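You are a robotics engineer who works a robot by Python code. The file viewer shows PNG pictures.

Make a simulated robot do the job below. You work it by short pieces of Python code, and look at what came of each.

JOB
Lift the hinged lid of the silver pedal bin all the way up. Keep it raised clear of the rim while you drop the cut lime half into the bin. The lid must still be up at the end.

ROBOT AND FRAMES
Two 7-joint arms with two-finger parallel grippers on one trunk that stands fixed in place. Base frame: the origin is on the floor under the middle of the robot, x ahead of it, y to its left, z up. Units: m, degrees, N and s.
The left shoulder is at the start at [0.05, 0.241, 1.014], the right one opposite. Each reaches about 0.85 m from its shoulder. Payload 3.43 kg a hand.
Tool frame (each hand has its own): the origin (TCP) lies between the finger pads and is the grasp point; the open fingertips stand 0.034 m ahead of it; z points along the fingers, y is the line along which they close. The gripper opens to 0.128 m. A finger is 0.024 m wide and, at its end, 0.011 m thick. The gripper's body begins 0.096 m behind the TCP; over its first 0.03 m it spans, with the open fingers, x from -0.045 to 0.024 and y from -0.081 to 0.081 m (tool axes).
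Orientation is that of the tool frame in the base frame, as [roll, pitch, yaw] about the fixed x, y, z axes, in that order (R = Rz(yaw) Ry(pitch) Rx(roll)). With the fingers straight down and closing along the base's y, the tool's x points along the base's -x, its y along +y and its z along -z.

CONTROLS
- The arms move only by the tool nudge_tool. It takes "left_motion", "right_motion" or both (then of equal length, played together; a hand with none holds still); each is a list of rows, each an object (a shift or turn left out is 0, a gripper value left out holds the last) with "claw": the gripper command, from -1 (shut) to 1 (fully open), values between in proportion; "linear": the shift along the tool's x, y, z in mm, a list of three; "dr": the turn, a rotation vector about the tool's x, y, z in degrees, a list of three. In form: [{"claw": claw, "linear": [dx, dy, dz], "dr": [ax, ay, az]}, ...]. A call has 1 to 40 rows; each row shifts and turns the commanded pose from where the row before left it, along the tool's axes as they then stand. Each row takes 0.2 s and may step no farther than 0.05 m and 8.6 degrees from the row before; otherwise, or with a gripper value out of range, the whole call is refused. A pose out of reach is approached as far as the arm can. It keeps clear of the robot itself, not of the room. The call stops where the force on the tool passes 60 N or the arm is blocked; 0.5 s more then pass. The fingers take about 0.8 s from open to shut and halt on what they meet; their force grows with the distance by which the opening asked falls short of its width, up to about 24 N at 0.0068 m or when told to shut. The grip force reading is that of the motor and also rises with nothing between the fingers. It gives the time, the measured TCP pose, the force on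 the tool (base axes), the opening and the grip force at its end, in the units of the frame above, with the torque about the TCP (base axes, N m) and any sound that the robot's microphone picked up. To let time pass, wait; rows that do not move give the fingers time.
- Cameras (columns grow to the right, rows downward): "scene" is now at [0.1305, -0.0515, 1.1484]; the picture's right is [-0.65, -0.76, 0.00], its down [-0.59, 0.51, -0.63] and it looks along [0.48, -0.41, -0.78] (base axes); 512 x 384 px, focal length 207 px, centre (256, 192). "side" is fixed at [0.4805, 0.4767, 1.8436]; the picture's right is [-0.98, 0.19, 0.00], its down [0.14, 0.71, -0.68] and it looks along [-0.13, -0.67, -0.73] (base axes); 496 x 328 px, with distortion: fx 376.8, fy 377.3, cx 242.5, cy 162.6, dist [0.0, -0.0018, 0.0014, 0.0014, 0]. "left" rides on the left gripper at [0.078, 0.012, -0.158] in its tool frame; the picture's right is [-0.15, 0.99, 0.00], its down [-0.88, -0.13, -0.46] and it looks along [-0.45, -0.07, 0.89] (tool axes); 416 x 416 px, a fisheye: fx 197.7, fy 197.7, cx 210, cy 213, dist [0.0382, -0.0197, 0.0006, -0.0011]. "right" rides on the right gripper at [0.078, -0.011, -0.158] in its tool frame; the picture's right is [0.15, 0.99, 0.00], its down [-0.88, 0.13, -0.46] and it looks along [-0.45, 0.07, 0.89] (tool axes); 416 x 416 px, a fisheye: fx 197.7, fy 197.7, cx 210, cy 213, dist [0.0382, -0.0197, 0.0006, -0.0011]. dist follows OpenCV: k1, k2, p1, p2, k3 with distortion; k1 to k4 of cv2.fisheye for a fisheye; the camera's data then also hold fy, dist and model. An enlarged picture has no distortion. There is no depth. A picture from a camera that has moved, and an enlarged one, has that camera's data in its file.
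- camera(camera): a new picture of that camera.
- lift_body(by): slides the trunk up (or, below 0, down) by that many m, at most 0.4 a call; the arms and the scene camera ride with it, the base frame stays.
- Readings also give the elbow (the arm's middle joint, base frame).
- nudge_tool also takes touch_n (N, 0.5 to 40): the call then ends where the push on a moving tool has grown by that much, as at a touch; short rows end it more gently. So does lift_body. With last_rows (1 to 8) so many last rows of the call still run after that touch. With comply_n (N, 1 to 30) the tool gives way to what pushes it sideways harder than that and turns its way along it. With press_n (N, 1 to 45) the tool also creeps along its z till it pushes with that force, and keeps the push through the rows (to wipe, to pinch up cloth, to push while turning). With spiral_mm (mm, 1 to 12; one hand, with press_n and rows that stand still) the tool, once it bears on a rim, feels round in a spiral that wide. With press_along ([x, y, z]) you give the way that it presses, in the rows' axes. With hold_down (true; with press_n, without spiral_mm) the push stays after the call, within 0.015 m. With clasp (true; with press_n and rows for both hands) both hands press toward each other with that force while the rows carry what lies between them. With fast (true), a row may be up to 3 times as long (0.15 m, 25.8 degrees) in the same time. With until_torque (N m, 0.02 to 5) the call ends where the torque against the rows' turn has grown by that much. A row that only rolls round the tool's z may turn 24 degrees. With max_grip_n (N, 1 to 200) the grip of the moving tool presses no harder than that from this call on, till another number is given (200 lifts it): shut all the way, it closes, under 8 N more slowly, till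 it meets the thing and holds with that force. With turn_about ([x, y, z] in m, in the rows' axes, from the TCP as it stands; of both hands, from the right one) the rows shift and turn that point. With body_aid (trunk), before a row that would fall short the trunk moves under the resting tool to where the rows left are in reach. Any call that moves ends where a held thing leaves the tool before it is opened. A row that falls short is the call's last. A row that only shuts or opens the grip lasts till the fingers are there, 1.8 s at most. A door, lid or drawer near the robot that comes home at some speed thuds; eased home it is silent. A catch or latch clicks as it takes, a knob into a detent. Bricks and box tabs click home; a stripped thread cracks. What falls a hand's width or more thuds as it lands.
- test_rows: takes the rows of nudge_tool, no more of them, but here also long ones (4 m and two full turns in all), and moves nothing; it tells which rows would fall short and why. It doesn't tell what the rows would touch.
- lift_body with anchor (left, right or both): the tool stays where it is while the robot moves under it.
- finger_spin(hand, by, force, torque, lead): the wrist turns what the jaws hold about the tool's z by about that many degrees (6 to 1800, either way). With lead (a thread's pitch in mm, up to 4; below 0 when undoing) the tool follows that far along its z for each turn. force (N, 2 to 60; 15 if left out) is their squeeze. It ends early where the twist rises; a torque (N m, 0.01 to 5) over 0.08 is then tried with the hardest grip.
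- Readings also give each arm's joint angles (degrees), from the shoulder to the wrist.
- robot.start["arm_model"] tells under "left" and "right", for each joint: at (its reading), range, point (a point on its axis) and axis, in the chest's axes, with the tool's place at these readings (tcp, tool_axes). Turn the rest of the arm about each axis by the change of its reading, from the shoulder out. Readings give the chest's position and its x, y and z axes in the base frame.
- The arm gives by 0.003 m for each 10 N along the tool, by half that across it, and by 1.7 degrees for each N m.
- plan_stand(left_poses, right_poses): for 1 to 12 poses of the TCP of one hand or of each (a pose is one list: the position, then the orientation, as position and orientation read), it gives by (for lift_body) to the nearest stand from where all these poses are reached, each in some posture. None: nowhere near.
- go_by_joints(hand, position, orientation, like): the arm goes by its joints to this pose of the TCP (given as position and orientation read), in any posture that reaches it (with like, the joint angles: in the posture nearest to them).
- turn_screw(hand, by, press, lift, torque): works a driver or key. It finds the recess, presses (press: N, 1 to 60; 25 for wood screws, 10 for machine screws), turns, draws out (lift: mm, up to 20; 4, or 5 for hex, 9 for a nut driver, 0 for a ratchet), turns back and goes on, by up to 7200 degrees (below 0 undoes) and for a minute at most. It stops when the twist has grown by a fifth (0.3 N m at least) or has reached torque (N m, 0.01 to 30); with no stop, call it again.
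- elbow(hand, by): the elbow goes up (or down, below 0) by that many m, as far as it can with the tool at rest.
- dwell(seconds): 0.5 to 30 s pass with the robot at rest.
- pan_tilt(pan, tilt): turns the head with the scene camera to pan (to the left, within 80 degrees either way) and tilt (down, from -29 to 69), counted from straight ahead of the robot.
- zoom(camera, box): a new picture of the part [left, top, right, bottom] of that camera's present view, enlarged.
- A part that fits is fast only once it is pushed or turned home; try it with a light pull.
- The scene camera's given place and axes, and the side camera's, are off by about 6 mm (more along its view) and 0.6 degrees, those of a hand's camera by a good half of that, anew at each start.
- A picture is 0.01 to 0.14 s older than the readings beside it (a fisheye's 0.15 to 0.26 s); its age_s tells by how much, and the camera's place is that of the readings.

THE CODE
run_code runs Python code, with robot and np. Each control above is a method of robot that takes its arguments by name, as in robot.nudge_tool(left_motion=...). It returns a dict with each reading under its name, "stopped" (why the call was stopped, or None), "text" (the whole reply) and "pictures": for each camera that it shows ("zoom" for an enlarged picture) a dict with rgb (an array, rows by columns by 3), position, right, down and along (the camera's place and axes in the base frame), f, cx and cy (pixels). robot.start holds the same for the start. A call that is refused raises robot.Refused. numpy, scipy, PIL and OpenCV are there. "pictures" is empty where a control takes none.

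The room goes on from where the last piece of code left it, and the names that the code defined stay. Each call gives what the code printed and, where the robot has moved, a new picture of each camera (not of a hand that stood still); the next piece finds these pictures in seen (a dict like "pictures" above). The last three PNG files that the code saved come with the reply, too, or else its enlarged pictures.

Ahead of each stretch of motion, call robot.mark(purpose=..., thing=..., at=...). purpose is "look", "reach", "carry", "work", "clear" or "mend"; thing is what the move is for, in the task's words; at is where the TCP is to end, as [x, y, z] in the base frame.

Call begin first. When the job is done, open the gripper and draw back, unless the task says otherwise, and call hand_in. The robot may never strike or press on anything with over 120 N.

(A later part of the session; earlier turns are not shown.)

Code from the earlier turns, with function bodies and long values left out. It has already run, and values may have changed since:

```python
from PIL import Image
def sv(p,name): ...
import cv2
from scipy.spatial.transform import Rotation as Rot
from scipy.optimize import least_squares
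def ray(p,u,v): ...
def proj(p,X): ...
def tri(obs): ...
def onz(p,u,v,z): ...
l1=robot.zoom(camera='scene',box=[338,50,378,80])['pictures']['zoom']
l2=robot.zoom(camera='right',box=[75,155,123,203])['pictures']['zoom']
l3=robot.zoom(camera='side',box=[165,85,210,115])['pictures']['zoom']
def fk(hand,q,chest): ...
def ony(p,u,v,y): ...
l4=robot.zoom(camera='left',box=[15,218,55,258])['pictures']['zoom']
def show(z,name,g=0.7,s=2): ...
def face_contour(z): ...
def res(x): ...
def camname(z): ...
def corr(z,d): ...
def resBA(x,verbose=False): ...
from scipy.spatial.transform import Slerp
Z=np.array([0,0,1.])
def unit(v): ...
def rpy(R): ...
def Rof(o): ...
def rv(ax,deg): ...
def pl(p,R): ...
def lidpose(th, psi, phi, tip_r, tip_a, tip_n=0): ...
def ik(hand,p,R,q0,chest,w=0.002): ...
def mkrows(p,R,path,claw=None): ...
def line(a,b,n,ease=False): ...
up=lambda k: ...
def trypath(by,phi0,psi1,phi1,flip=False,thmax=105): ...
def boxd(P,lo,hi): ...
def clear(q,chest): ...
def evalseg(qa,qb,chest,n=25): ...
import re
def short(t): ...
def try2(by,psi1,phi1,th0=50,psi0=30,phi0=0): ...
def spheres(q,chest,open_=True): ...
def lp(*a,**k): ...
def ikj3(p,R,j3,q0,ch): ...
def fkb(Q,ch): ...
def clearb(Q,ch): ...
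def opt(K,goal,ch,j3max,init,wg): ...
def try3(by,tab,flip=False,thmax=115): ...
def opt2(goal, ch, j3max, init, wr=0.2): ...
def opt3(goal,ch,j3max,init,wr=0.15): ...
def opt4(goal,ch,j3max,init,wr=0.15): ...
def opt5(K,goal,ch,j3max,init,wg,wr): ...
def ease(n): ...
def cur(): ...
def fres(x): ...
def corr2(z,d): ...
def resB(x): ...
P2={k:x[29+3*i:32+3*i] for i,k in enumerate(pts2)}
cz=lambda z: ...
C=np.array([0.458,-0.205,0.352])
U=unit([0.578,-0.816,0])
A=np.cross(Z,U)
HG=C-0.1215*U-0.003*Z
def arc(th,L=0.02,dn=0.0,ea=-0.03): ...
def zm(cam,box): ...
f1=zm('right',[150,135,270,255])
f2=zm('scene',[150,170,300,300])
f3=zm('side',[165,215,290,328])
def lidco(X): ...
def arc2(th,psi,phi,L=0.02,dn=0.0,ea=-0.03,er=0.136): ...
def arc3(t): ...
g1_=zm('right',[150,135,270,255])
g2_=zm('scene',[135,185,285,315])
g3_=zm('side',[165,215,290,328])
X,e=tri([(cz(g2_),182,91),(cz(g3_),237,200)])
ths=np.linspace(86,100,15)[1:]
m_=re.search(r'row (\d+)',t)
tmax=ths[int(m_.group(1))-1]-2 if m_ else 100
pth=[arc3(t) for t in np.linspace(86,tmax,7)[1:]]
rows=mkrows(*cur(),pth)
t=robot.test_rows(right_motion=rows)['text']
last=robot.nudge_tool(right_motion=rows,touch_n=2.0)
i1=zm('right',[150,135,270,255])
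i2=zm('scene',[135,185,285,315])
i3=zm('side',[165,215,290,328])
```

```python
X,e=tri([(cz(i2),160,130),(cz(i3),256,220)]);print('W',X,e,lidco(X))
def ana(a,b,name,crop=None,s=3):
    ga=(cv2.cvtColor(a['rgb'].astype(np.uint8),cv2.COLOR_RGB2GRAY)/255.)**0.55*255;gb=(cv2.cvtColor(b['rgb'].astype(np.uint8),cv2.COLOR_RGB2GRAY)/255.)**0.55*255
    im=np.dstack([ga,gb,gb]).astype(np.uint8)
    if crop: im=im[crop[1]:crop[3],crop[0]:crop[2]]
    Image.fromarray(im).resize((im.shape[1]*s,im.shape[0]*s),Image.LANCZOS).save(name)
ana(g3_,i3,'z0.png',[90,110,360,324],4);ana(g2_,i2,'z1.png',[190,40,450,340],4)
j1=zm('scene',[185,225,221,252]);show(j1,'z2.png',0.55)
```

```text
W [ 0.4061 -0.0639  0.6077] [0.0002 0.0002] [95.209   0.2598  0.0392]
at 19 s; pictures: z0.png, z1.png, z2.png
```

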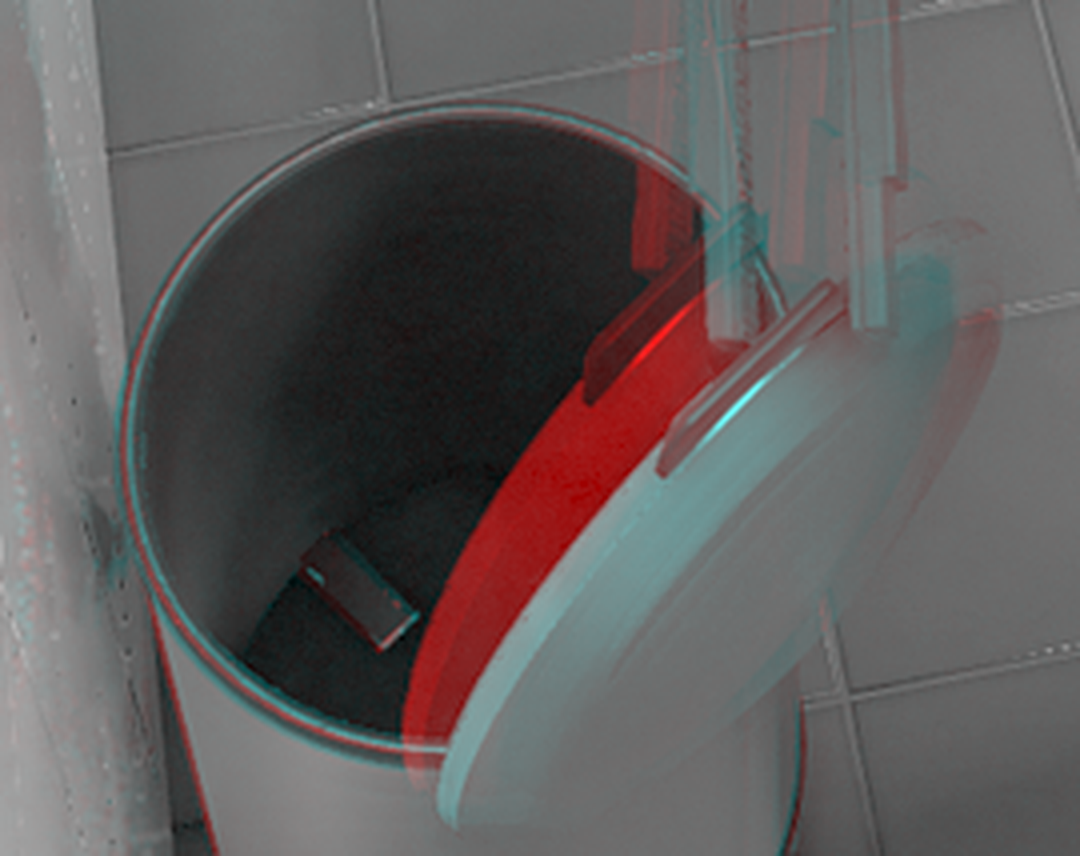

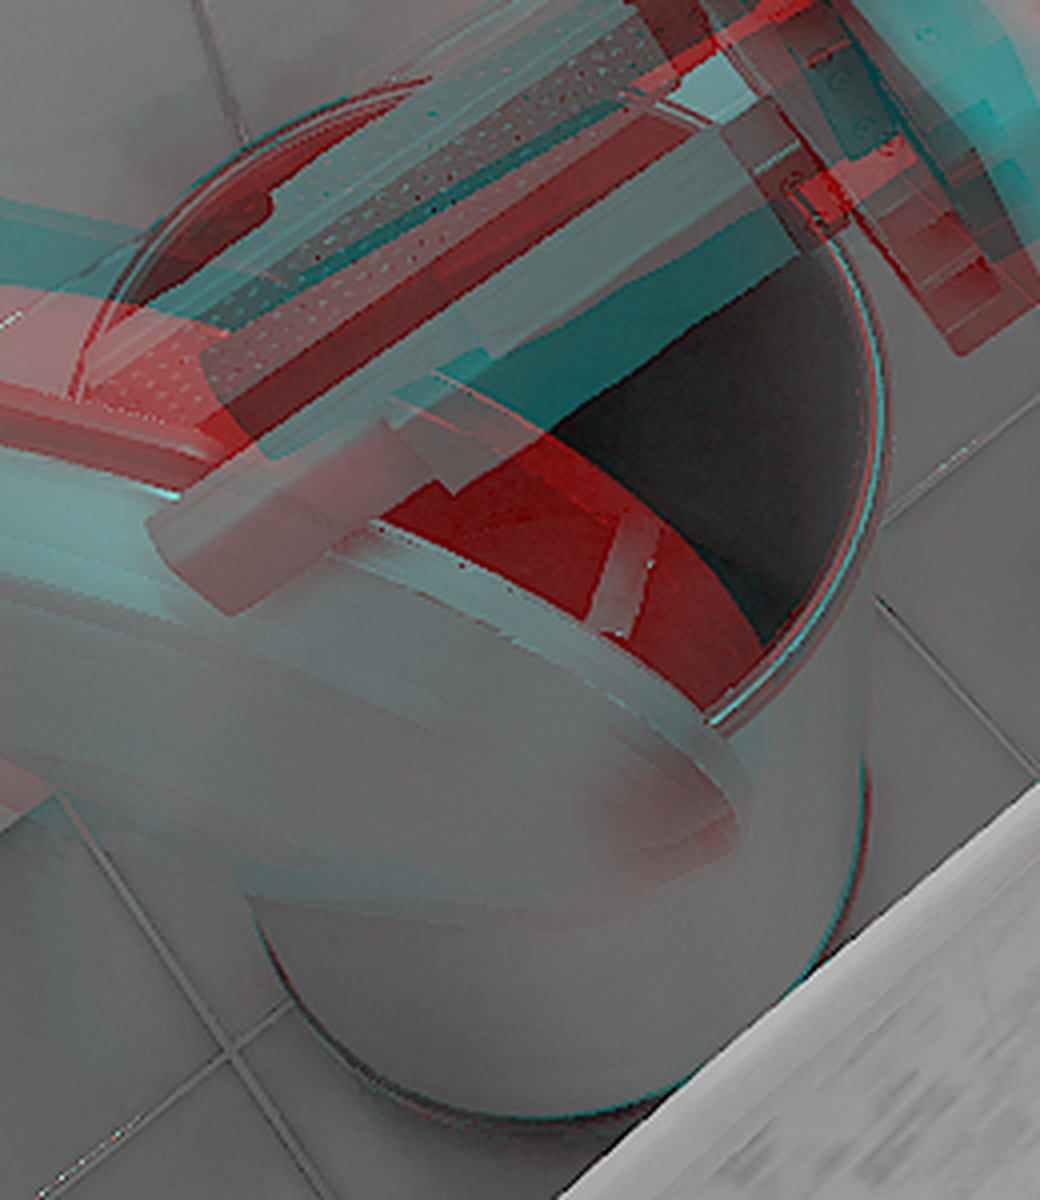

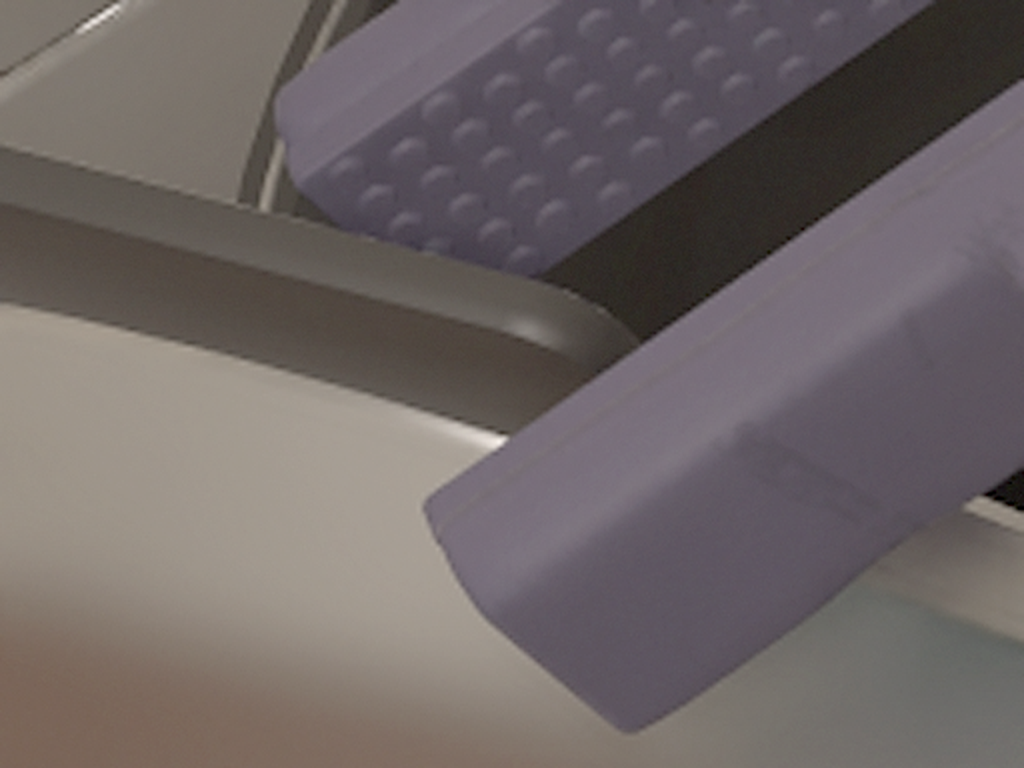

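```python
last=robot.dwell(seconds=0.8);print(last['text'])
i4=zm('side',[165,215,290,328]);i5=zm('right',[150,135,270,255])
ana(i3,i4,'z0.png',[90,110,360,324],4);ana(i1,i5,'z1.png',None,2)
i6=zm('right',[178,165,238,225]);show(i6,'z2.png',0.5)
```

```text
time: 19.9
left_position: [0.3022, -0.0474, 1.0522]
left_orientation: [-180.0, 0.1, -179.9]
left_contact_force: [-0.9, -0.3, -0.7]
left_mean force: [0.2, -0.09, -0.35]
left_ft_torque: [-0.02, -0.02, 0.02]
left_grip_width: 0.128
left_grasp_force: 0.0
left_joint angles: [157.4, -7.4, -106.9, 48.9, -21.7, 115.4, -117.6]
left_elbow: [0.173, 0.182, 1.1429]
right_position: [0.3538, -0.1225, 0.6101]
right_orientation: [143.6, 70.1, -136.8]
right_contact_force: [0.1, 0.1, 0.4]
right_mean force: [0.18, 0.16, -0.04]
right_ft_torque: [0.02, 0.01, 0.02]
right_grip_width: 0.0315
right_grasp_force: 0.1
right_joint angles: [103.0, -15.9, 146.5, 118.7, 101.1, 112.0, 8.1]
right_elbow: [0.3487, -0.1665, 0.9141]
trunk travel left (down, up): [-0.036, 0.365]
chest position: [0.0001, 0.0008, 0.8626]
chest axes: [[1.0, 0.0, 0.0], [0.0, 1.0, 0.0], [0.0, 0.0, 1.0]]
head pan, tilt: [-40.4, 51.2]
at 20 s; pictures: scene, side, z0.png, z1.png, z2.png
```

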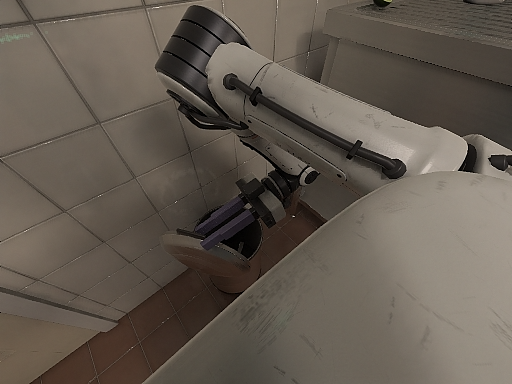

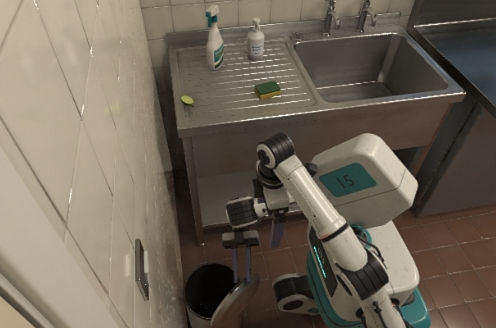

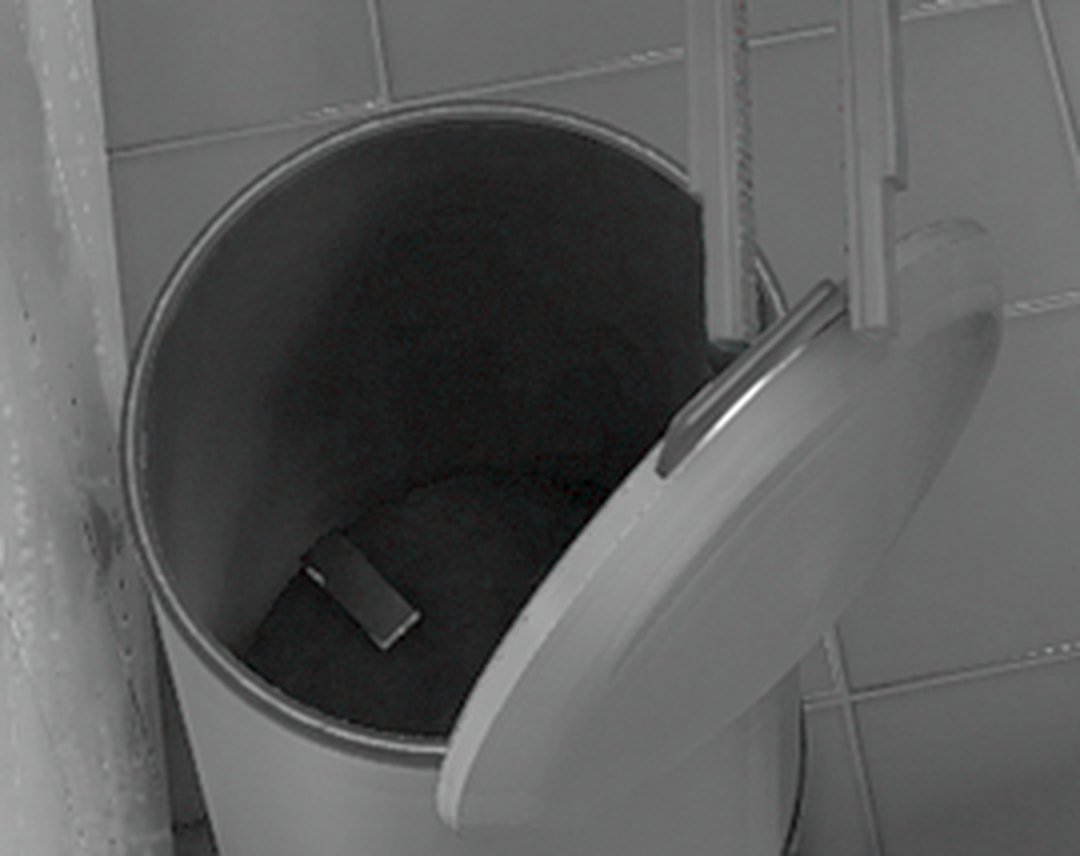

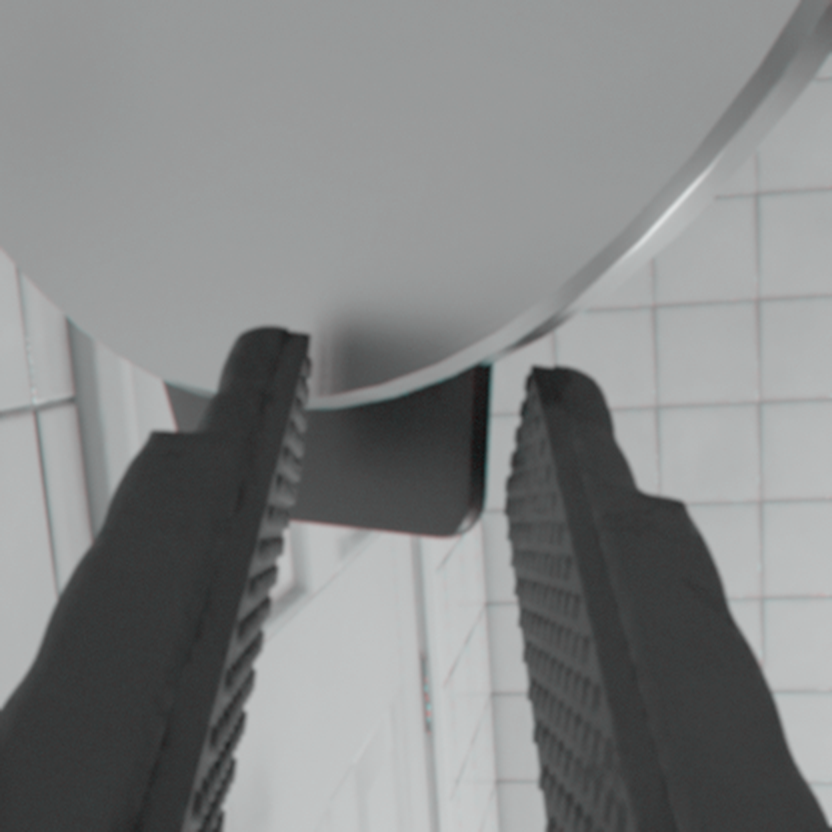

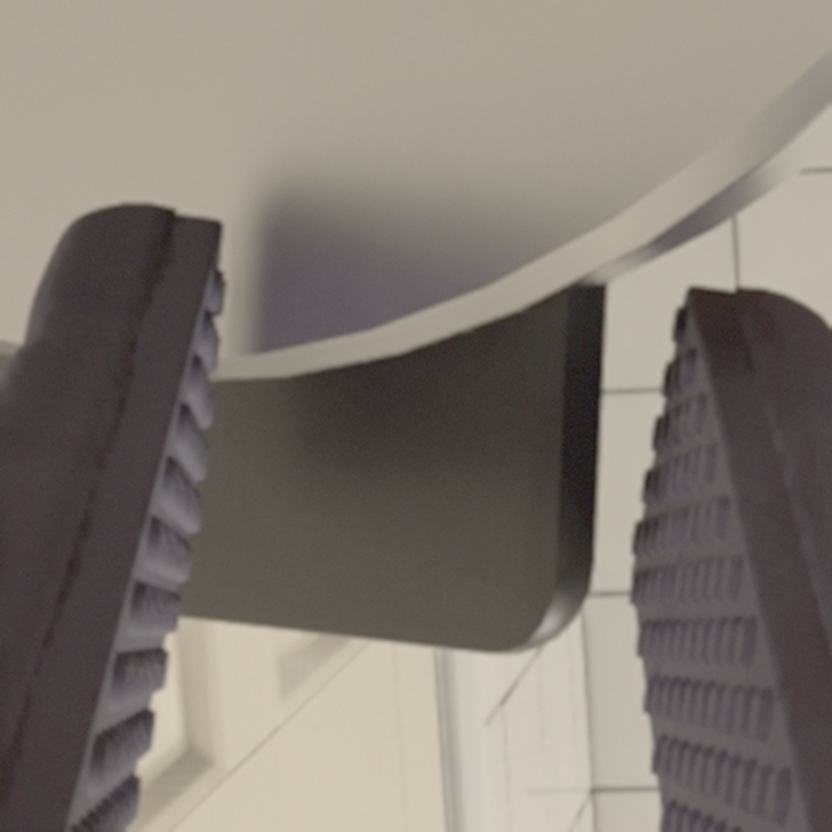

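```python
print('rib',tri([(cz(l4),278,159.5),(cz(l2),310,192),(cz(l1),228,313),(cz(l3),281,237)]))
print('rib',tri([(cz(l4),159,171.5),(cz(l2),78,151),(cz(l1),425,216),(cz(l3),254,90)]))
print('border foot',onz(cz(l3),247,300,0.882),onz(cz(l2),400,237,0.882),'top',onz(cz(l2),400,268,0.893),onz(cz(l4),330,188,0.893),'outer',onz(cz(l3),110,230,0.893),onz(cz(l2),130,314,0.893))
for z in (0.885,0.89,0.895): print(z,onz(cz(l3),110,230,z)[0],onz(cz(l2),130,314,z)[0],onz(cz(l1),0,225,z)[0],onz(cz(l1),500,2,z)[0])
LIME=P2['lime'].copy();print(LIME)
def down(tilt,az):
    return rv(Z,az)@rv([0,1,0],-tilt)@np.diag([-1.,1,-1])
RL=down(26,-6);print(RL[:,2])
gL=(LIME+(0.017-0.034)*RL[:,2],RL);preL=(gL[0]-0.075*RL[:,2],RL)
print(gL[0],gL[0]-0.236*RL[:,2])
def bez(P_,S):
    P_=np.array(P_);n=len(P_)-1
    from math import comb
    return [sum(comb(n,i)*(1-s)**(n-i)*s**i*P_[i] for i in range(n+1)) for s in S]
def curve(a,ctrl,b,n,rs=lambda s:s):
    S=np.minimum(ease(n),1);sl=Slerp([0,1],Rot.from_matrix([a[1],b[1]]))
    return [(p,sl(float(np.clip(rs(s),0,1))).as_matrix()) for p,s in zip(bez([a[0]]+list(ctrl)+[b[0]],S),S)]
c0=cur();print('z',c0[1][:,2],np.degrees(Rot.from_matrix(c0[1].T@RL).magnitude()))
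Rm=Slerp([0,1],Rot.from_matrix([c0[1],RL]))(0.3).as_matrix()
mid=(np.array([0.37,-0.27,0.69]),Rm)
pA=curve(c0,[c0[0]-0.07*c0[1][:,2]],mid,8,lambda s:(s-0.15)/0.85)
BY=0.18
midU=(mid[0]+BY*Z,Rm)
pB=curve(midU,[[0.38,-0.42,1.02],[0.40,-0.68,1.06]],preL,18)
dn=lambda pth:[(p-BY*Z,R) for p,R in pth]
RD=rv([1,0,0],20)@down(15,0)
drop=(np.array([0.46,-0.222,0.37]),RD)
pC=curve(gL,[gL[0]-0.16*RL[:,2],[0.42,-0.36,1.12],[0.43,-0.33,0.65]],drop,12)
print(robot.test_rows(right_motion=mkrows(*c0,pA+dn(pB)+dn([gL])+dn(pC)))['text'])
q=np.array(last['right_joint angles'])
for pth,ch in ((pA,np.array([0,0,0.863])),(pB+[gL]+pC,np.array([0,0,0.863+BY]))):
    for p,R in pth:
        q,e=ik('right',p,R,q,ch,0.02);J=fk('right',q,ch)[2]
        print(p,np.round(q),round(e,3),'e',J[3],np.round(clearb(q[None],ch)[0].min(1),3))
```

```text
rib (array([ 0.4507, -0.7259,  0.8874]), array([0.0004, 0.0003, 0.0003, 0.0004]))
rib (array([ 0.4501, -0.8188,  0.8862]), array([0.0018, 0.002 , 0.002 , 0.0018]))
border foot [ 0.4662 -0.698   0.882 ] [ 0.467  -0.6932  0.882 ] top [ 0.4764 -0.6891  0.893 ] [ 0.4766 -0.6976  0.893 ] outer [ 0.5124 -0.734   0.893 ] [ 0.5144 -0.8052  0.893 ]
0.885 0.5127438995176938 0.518318690957301 0.521054667550084 0.5250480989439452
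0.89 0.5125579817530169 0.515864980880965 0.513779116318556 0.5176979135505011
0.895 0.5123720639883399 0.5134112708046291 0.5065035650870281 0.5103477281570569
[ 0.4593 -0.7453  0.9105]
[ 0.436  -0.0458 -0.8988]
[ 0.4519 -0.7446  0.9258] [ 0.349  -0.7337  1.1379]
z [ 0.1455  0.9507 -0.274 ] 90.52294542565829
right hand would fall short: row 34 (row 34: the arm would meet the robot's body; short by 0.015 m and 0.0 degrees; another posture of the arm reaches the last pose; with body_aid the robot looks for a place from which the rows are in reach)
[ 0.3524 -0.1329  0.6133] [103. -15. 145. 119.  99. 113.   8.] 0.0 e [ 0.3489 -0.1738  0.9143] [0.157 0.198 0.039 0.13  0.163]
[ 0.3512 -0.1487  0.6191] [103. -13. 143. 119.  98. 114.   7.] 0.0 e [ 0.3502 -0.1825  0.9172] [0.158 0.183 0.042 0.135 0.174]
[ 0.3511 -0.1692  0.6278] [105. -12. 140. 122.  97. 114.   9.] 0.0 e [ 0.3498 -0.1903  0.9267] [0.159 0.168 0.044 0.144 0.196]
[ 0.3528 -0.1926  0.6397] [107. -11. 136. 125.  96. 114.  12.] 0.0 e [ 0.3481 -0.1981  0.939 ] [0.158 0.152 0.046 0.158 0.21 ]
[ 0.3563 -0.2168  0.6537] [109. -10. 132. 126.  95. 114.  16.] 0.0 e [ 0.3451 -0.2046  0.9529] [0.156 0.137 0.047 0.173 0.221]
[ 0.3612 -0.2393  0.6681] [112.  -9. 128. 127.  94. 113.  20.] 0.0 e [ 0.3412 -0.209   0.9663] [0.153 0.123 0.047 0.19  0.234]
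[ 0.3661 -0.2576  0.6809] [114.  -9. 124. 127.  93. 113.  24.] 0.0 e [ 0.3373 -0.2114  0.9773] [0.15  0.113 0.046 0.205 0.246]
[ 0.37 -0.27  0.69] [115.  -8. 122. 127.  93. 113.  27.] 0.0 e [ 0.3344 -0.2124  0.9846] [0.147 0.106 0.045 0.216 0.255]
[ 0.3709 -0.2834  0.8828] [117.  -8. 119. 126.  91. 113.  29.] 0.0 e [ 0.331  -0.2153  1.1729] [0.147 0.132 0.045 0.395 0.447]
[ 0.3721 -0.3013  0.8985] [118.  -7. 115. 125.  89. 114.  32.] 0.0 e [ 0.3269 -0.22    1.1822] [0.147 0.119 0.045 0.412 0.462]
[ 0.3737 -0.324   0.9162] [120.  -6. 111. 123.  87. 114.  36.] 0.0 e [ 0.3224 -0.2269  1.1916] [0.148 0.108 0.046 0.432 0.48 ]
[ 0.3757 -0.3515  0.9351] [122.  -4. 107. 120.  86. 114.  40.] 0.0 e [ 0.3178 -0.2369  1.2004] [0.148 0.099 0.048 0.455 0.501]
[ 0.3781 -0.3835  0.954 ] [123.  -2. 103. 115.  84. 115.  45.] 0.0 e [ 0.3132 -0.2502  1.2077] [0.148 0.097 0.052 0.48  0.524]
[ 0.3808 -0.4193  0.9722] [124.   1.  99. 110.  84. 114.  51.] 0.0 e [ 0.3086 -0.2669  1.2132] [0.149 0.102 0.058 0.507 0.549]
[ 0.384  -0.4581  0.9885] [125.   5.  96. 103.  84. 114.  56.] 0.0 e [ 0.3036 -0.2866  1.2165] [0.149 0.096 0.066 0.535 0.576]
[ 0.3875 -0.4984  1.0023] [125.   9.  93.  96.  84. 113.  62.] 0.0 e [ 0.298  -0.3084  1.2175] [0.15  0.072 0.076 0.563 0.604]
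[ 0.3912 -0.5389  1.0129] [126.  13.  91.  88.  85. 111.  69.] 0.0 e [ 0.2917 -0.3312  1.2161] [0.151 0.066 0.086 0.59  0.622]
[ 0.395  -0.578   1.0201] [126.  18.  89.  80.  86. 109.  75.] 0.0 e [ 0.2848 -0.3538  1.2124] [0.152 0.074 0.096 0.605 0.635]
[ 0.3989 -0.6142  1.0238] [126.  22.  88.  72.  87. 107.  81.] 0.0 e [ 0.2776 -0.375   1.2066] [0.153 0.079 0.106 0.604 0.647]
[ 0.4027 -0.6464  1.0243] [125.  26.  87.  64.  88. 104.  86.] 0.0 e [ 0.2707 -0.3939  1.1993] [0.154 0.081 0.115 0.603 0.655]
[ 0.4063 -0.6739  1.0219] [124.  29.  87.  58.  89. 101.  91.] 0.0 e [ 0.2648 -0.4097  1.1911] [0.154 0.08  0.123 0.6   0.661]
[ 0.4097 -0.6962  1.0175] [123.  32.  86.  53.  89.  99.  95.] 0.0 e [ 0.2603 -0.422   1.1828] [0.155 0.077 0.129 0.597 0.664]
[ 0.4127 -0.7136  1.0116] [122.  34.  86.  49.  89.  96.  99.] 0.0 e [ 0.2578 -0.4305  1.1751] [0.156 0.073 0.134 0.594 0.665]
[ 0.4154 -0.7264  1.0051] [121.  35.  86.  46.  90.  94. 102.] 0.0 e [ 0.2571 -0.4356  1.1685] [0.15  0.067 0.137 0.591 0.664]
[ 0.4175 -0.7353  0.9988] [120.  36.  86.  45.  90.  92. 104.] 0.0 e [ 0.2581 -0.4381  1.1631] [0.146 0.062 0.138 0.588 0.661]
[ 0.4192 -0.7411  0.9932] [119.  36.  86.  44.  90.  91. 105.] 0.0 e [ 0.2598 -0.4386  1.159 ] [0.143 0.058 0.139 0.586 0.659]
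[ 0.4519 -0.7446  0.9258] [110.  37.  93.  42.  93.  84. 106.] 0.0 e [ 0.2723 -0.4435  1.1213] [ 0.11  -0.01   0.144  0.565  0.603]
[ 0.4402 -0.7386  0.9514] [113.  36.  90.  43.  92.  88. 106.] 0.0 e [ 0.2688 -0.441   1.1362] [0.123 0.015 0.142 0.573 0.622]
[ 0.428  -0.7174  0.9809] [117.  32.  88.  49.  90.  92. 104.] 0.0 e [ 0.274  -0.4235  1.1572] [0.136 0.042 0.133 0.582 0.638]
[ 0.4185 -0.6752  1.0053] [119.  24.  85.  60.  87.  96. 101.] 0.0 e [ 0.2889 -0.386   1.1787] [0.146 0.065 0.115 0.589 0.642]
[ 0.4134 -0.613   1.012 ] [119.  13.  85.  75.  85.  99.  97.] 0.0 e [ 0.3082 -0.3302  1.191 ] [0.152 0.069 0.09  0.59  0.628]
[ 0.4134 -0.5383  0.9894] [117.   0.  86.  92.  85.  99.  94.] 0.0 e [ 0.3251 -0.2629  1.1856] [0.154 0.044 0.063 0.578 0.588]
[ 0.4175 -0.4622  0.9309] [112. -12.  92. 107.  88.  96.  91.] 0.0 e [ 0.3346 -0.1959  1.1591] [0.151 0.058 0.039 0.501 0.52 ]
[ 0.4242 -0.3945  0.8393] [105. -22. 102. 116.  99.  91.  90.] 0.0 e [ 0.3362 -0.1432  1.1138] [0.145 0.095 0.023 0.408 0.417]
[ 0.4321 -0.3401  0.7265] [103. -23. 124. 116. 110.  74.  86.] 0.0 e [ 0.337  -0.1354  1.0974] [0.139 0.139 0.022 0.315 0.291]
[ 0.4402 -0.2986  0.6098] [ 89. -22. 132. 105. 124.  66.  85.] 0.0 e [ 0.3419 -0.1362  1.0256] [0.132 0.176 0.025 0.25  0.166]
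[ 0.4478 -0.2667  0.5057] [ 76. -19. 136.  87. 130.  57.  86.] 0.0 e [ 0.3347 -0.1524  0.9559] [0.125 0.205 0.025 0.183 0.058]
[ 0.4546 -0.2414  0.4247] [ 64. -15. 137.  66. 129.  48.  91.] 0.0 e [ 0.3156 -0.1765  0.8954] [ 0.119  0.228  0.023  0.137 -0.014]
[ 0.46  -0.222  0.37 ] [ 53. -10. 136.  45. 124.  41. 101.] 0.0 e [ 0.2874 -0.2034  0.8463] [ 0.114  0.246  0.021  0.125 -0.018]
at 20 s; pictures: scene, side
```

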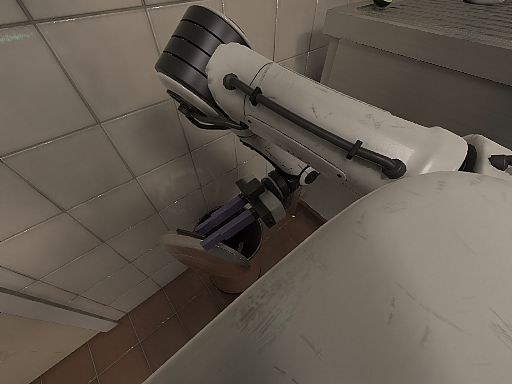

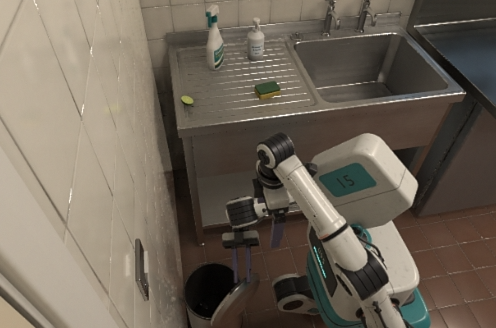

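```python
rows=mkrows(*cur(),pA,np.interp(np.arange(8),[0,1,6],[-0.5,-0.4,0.28]))
print(max(np.linalg.norm(r['linear']) for r in rows),max(np.linalg.norm(r['dr']) for r in rows))
robot.mark(purpose='clear',thing='hinged lid of the silver pedal bin',at=[float(v) for v in mid[0]])
last=robot.nudge_tool(right_motion=rows);print(last['text'])
m2=zm('scene',[135,185,285,315]);m3=zm('side',[165,215,290,328])
show(m2,'z0.png',0.55);ana(i3,m3,'z1.png',[90,110,360,324],4)
```

```text
28.173836449339845 5.159422705622703
time: 21.9
left_position: [0.3022, -0.0474, 1.0522]
left_orientation: [-180.0, 0.1, -179.9]
left_contact_force: [0.8, -0.3, -0.2]
left_ft_torque: [-0.03, -0.03, 0.0]
left_grip_width: 0.128
left_grasp_force: 0.0
left_joint angles: [157.4, -7.2, -106.9, 49.4, -21.7, 115.0, -117.5]
left_elbow: [0.1715, 0.1823, 1.1427]
right_position: [0.3726, -0.2679, 0.6891]
right_orientation: [151.2, 54.5, -152.4]
right_contact_force: [-0.4, -0.4, -0.5]
right_ft_torque: [0.03, -0.01, -0.01]
right_grip_width: 0.0823
right_grasp_force: 0.0
right_joint angles: [122.4, -3.7, 127.7, 126.4, 88.8, 103.4, 27.3]
right_elbow: [0.3185, -0.2358, 1.0195]
right joints allow a turn about the tool's z of: [140.0, -200.0]
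trunk travel left (down, up): [-0.036, 0.365]
chest position: [0.0008, 0.0011, 0.8648]
chest axes: [[1.0, 0.0, 0.0], [0.0, 1.0, -0.0001], [0.0, 0.0001, 1.0]]
head pan, tilt: [-40.4, 51.2]
at 22 s; pictures: scene, right, side, z0.png, z1.png
```

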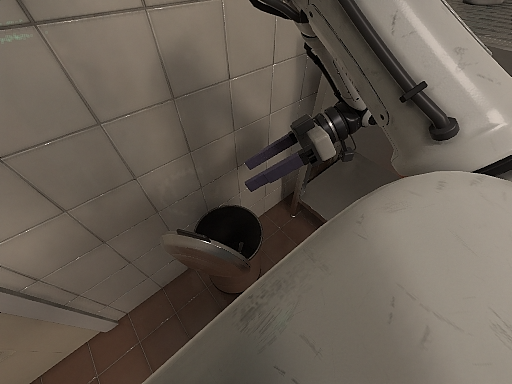

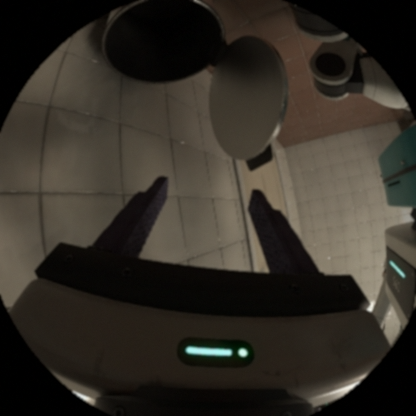

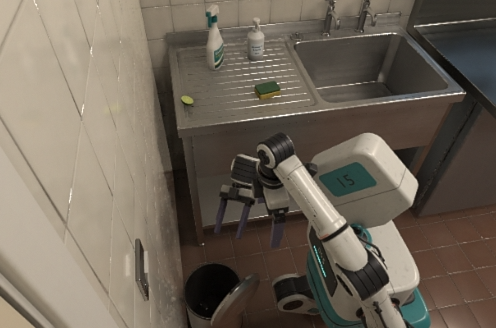

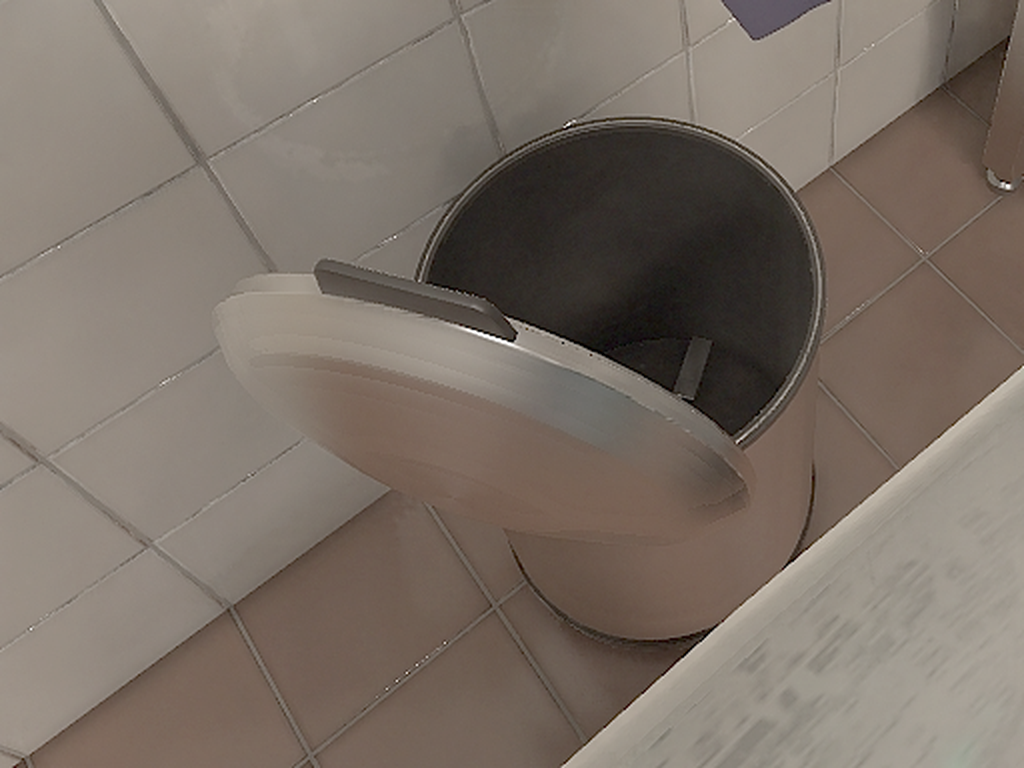

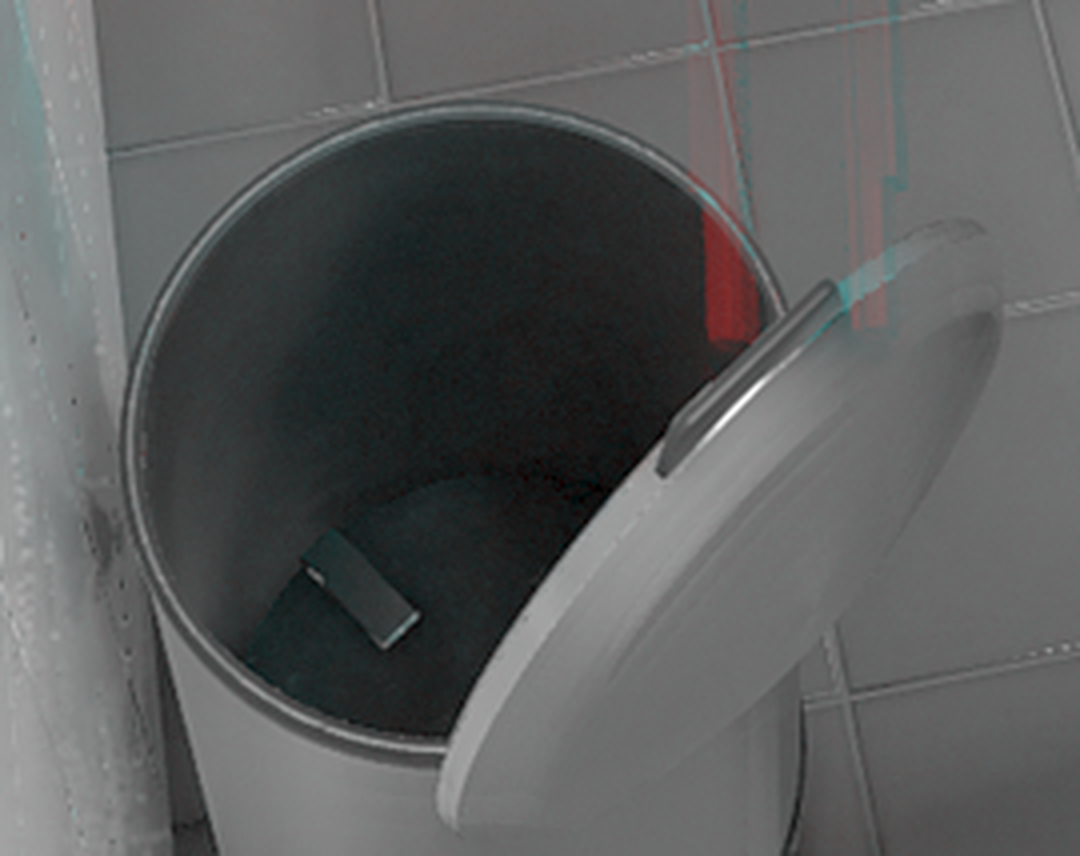

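```python
from scipy.ndimage import map_coordinates,gaussian_filter
def gray(z): return gaussian_filter(z['rgb'].astype(float).mean(2),0.6)
def rimshift(za,zb,angs,zr=0.347,rad=0.121,cen=(0.4625,-0.2025),tilt=False):
    ga,gb=gray(za),gray(zb);ca,cb=cz(za),cz(zb)
    an,rr=np.meshgrid(np.radians(angs),rad+np.linspace(-0.009,0.007,17))
    X=np.array([cen[0],cen[1],zr])+(rr*np.cos(an)).ravel()[:,None]*U+(rr*np.sin(an)).ravel()[:,None]*A
    def smp(g_,c,X):
        uv=proj(c,X)-0.5;v=map_coordinates(g_,[uv[:,1],uv[:,0]],order=1).reshape(an.shape);return ((v-v.mean(0))/(v.std(0)+2)).ravel()
    va=smp(ga,ca,X)
    r=least_squares(lambda d:smp(gb,cb,X+(d[0]*U+d[1]*A)/1000)-va,[0,-1.],diff_step=1e-2,loss='soft_l1')
    return r.x
print('side rim front (u,a) mm',rimshift(g3_,m3,np.arange(-65,30,2)),'wall half',rimshift(g3_,m3,np.arange(30,125,2)),'all',rimshift(g3_,m3,np.arange(-65,125,2)))
ga,gb=gray(g3_),gray(m3)
yy,xx=np.mgrid[240:276,160:198]
f=lambda d:(lambda v:(v-v.mean())/v.std())(map_coordinates(gb,[yy+d[1],xx+d[0]],order=1)).ravel()-((ga[yy,xx]-ga[yy,xx].mean())/ga[yy,xx].std()).ravel()
d=least_squares(f,[1,-0.5],diff_step=1e-2).x
s=onz(cz(m3),180+d[0],258+d[1],0.03)-onz(cz(m3),180,258,0.03);print('lever px',d,'u,a mm',s@U*1000,s@A*1000)
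def crop(z,c,s):
    im=np.clip((z['rgb']/255.)**0.45*255,0,255).astype(np.uint8)[c[1]:c[3],c[0]:c[2]]
    return np.array(Image.fromarray(im).resize((im.shape[1]*s,im.shape[0]*s),Image.BICUBIC))
Image.fromarray(np.vstack([crop(g3_,[100,220,220,285],8),crop(m3,[100,220,220,285],8)])).save('z0.png')
n1=zm('right',[85,0,300,190]);show(n1,'z1.png',0.5)
n2=zm('left',[140,125,240,215]);show(n2,'z2.png',0.5)
```

```text
side rim front (u,a) mm [-0.911  -1.8835] wall half [-0.7679 -2.2106] all [-0.9618 -2.1636]
lever px [ 1.5979 -1.1241] u,a mm -0.5217286075425813 -3.169586219234625
at 22 s; pictures: z0.png, z1.png, z2.png
```

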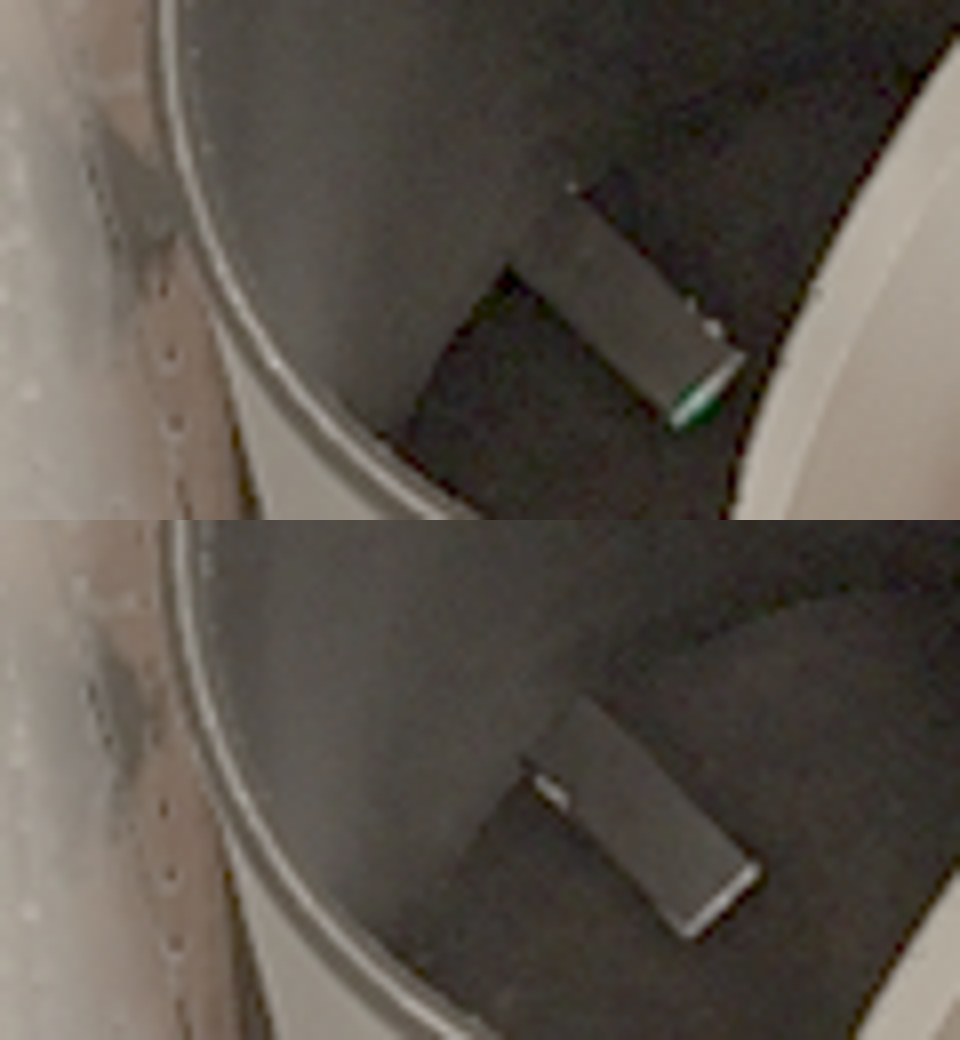

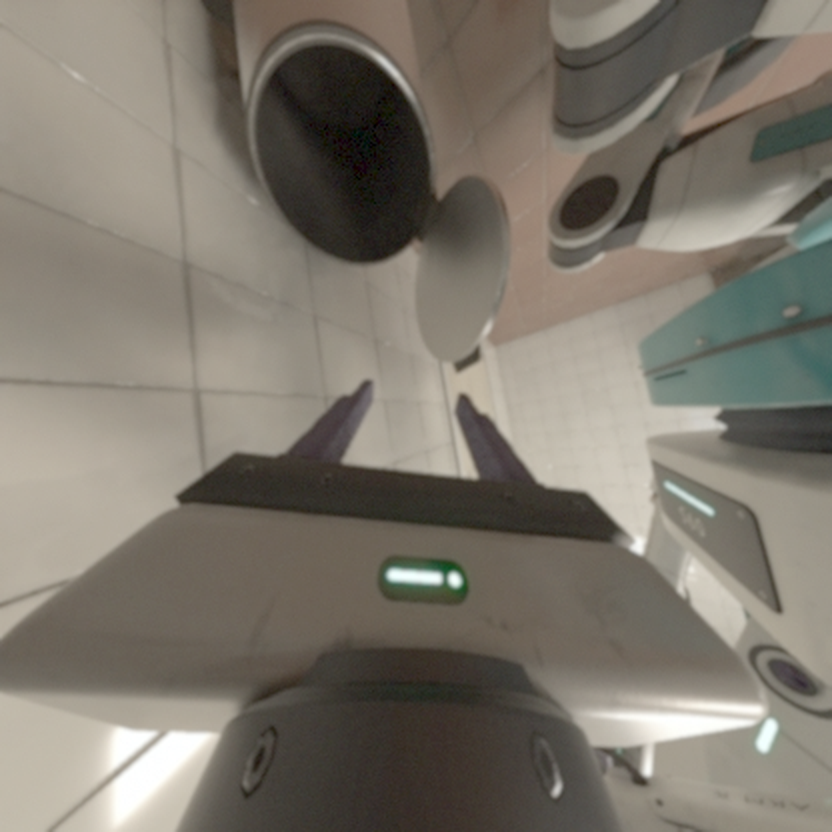

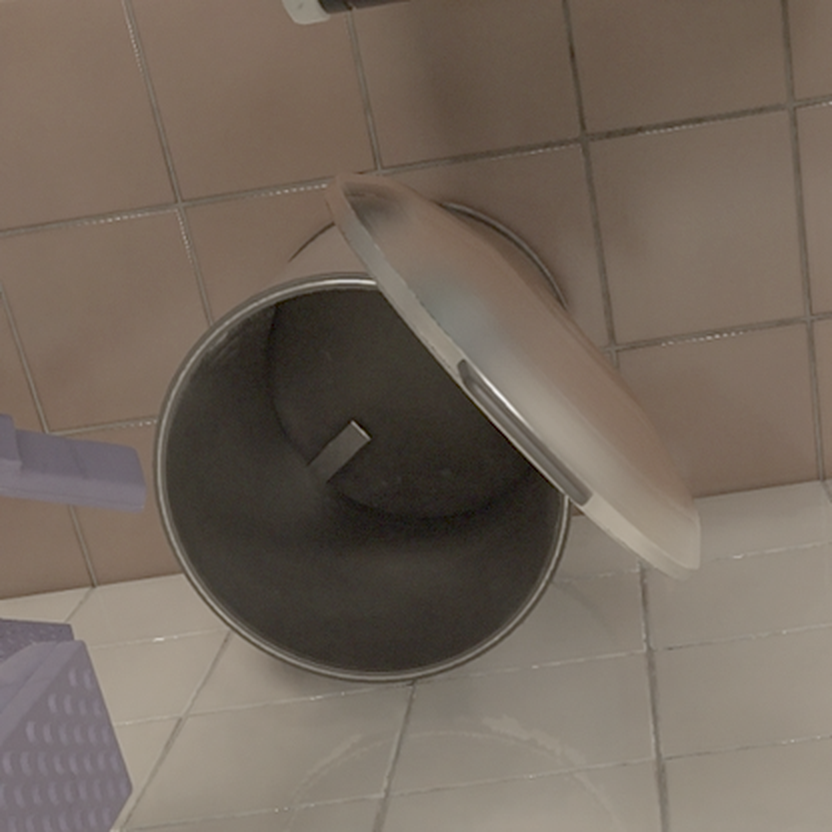

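```python
robot.mark(purpose='reach',thing='cut lime half',at=[float(v) for v in gL[0]])
last=robot.lift_body(by=BY);print(last['right_position'],last['stopped'],last['chest position'])
pB=curve(cur(),[[0.38,-0.42,1.03],[0.40,-0.68,1.06]],preL,17)
rows=mkrows(*cur(),pB)
print(max(np.linalg.norm(r['linear']) for r in rows),max(np.linalg.norm(r['dr']) for r in rows))
t=robot.test_rows(right_motion=mkrows(*cur(),pB+[gL]))['text'];assert 'every row' in t,t
last=robot.nudge_tool(right_motion=rows);print(last['text']);print(preL[0],rpy(RL))
o1=zm('right',[150,110,270,230]);o2=zm('scene',[325,20,395,90]);o3=zm('side',[160,60,235,120])
show(o1,'z0.png',0.7);show(o2,'z1.png',0.7);show(o3,'z2.png',0.7)
for z in (o1,o2,o3):print(2*proj(cz(z),LIME),2*proj(z,LIME))
```

```text
[0.3717, -0.269, 0.8697] None [0.0016, -0.0007, 1.0446]
45.116336182237404 4.877285852865718
time: 28.5
left_position: [0.3, -0.0474, 1.2319]
left_orientation: [-180.0, 0.2, -179.9]
left_contact_force: [0.8, 0.4, 0.8]
left_ft_torque: [-0.03, 0.0, 0.0]
left_grip_width: 0.128
left_grasp_force: 0.0
left_joint angles: [157.4, -7.2, -107.0, 49.6, -21.7, 115.0, -117.5]
left_elbow: [0.1702, 0.1842, 1.3249]
right_position: [0.4179, -0.7413, 0.9938]
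right_orientation: [179.6, 26.4, 173.9]
right_contact_force: [-0.4, -0.4, -0.7]
right_ft_torque: [0.0, 0.0, 0.01]
right_grip_width: 0.0823
right_grasp_force: 0.1
right_joint angles: [124.8, 36.0, 95.0, 44.6, 77.6, 85.6, 105.3]
right_elbow: [0.2442, -0.439, 1.1779]
right joints allow a turn about the tool's z of: [60.0, -280.0]
trunk travel left (down, up): [-0.216, 0.185]
chest position: [0.0015, -0.0007, 1.0447]
chest axes: [[1.0, 0.0, 0.0001], [0.0, 1.0, -0.0002], [-0.0001, 0.0002, 1.0]]
head pan, tilt: [-40.4, 51.2]
[ 0.4192 -0.7411  0.9932] [180.  26. 174.]
[[417.3821 491.0417]] [[409.2451 506.7745]]
[[466.9672 597.7204]] [[477.9158 561.0297]]
[[385.7374 426.9515]] [[401.377  465.1253]]
at 28 s; pictures: scene, right, left, side, z0.png, z1.png, z2.png
```

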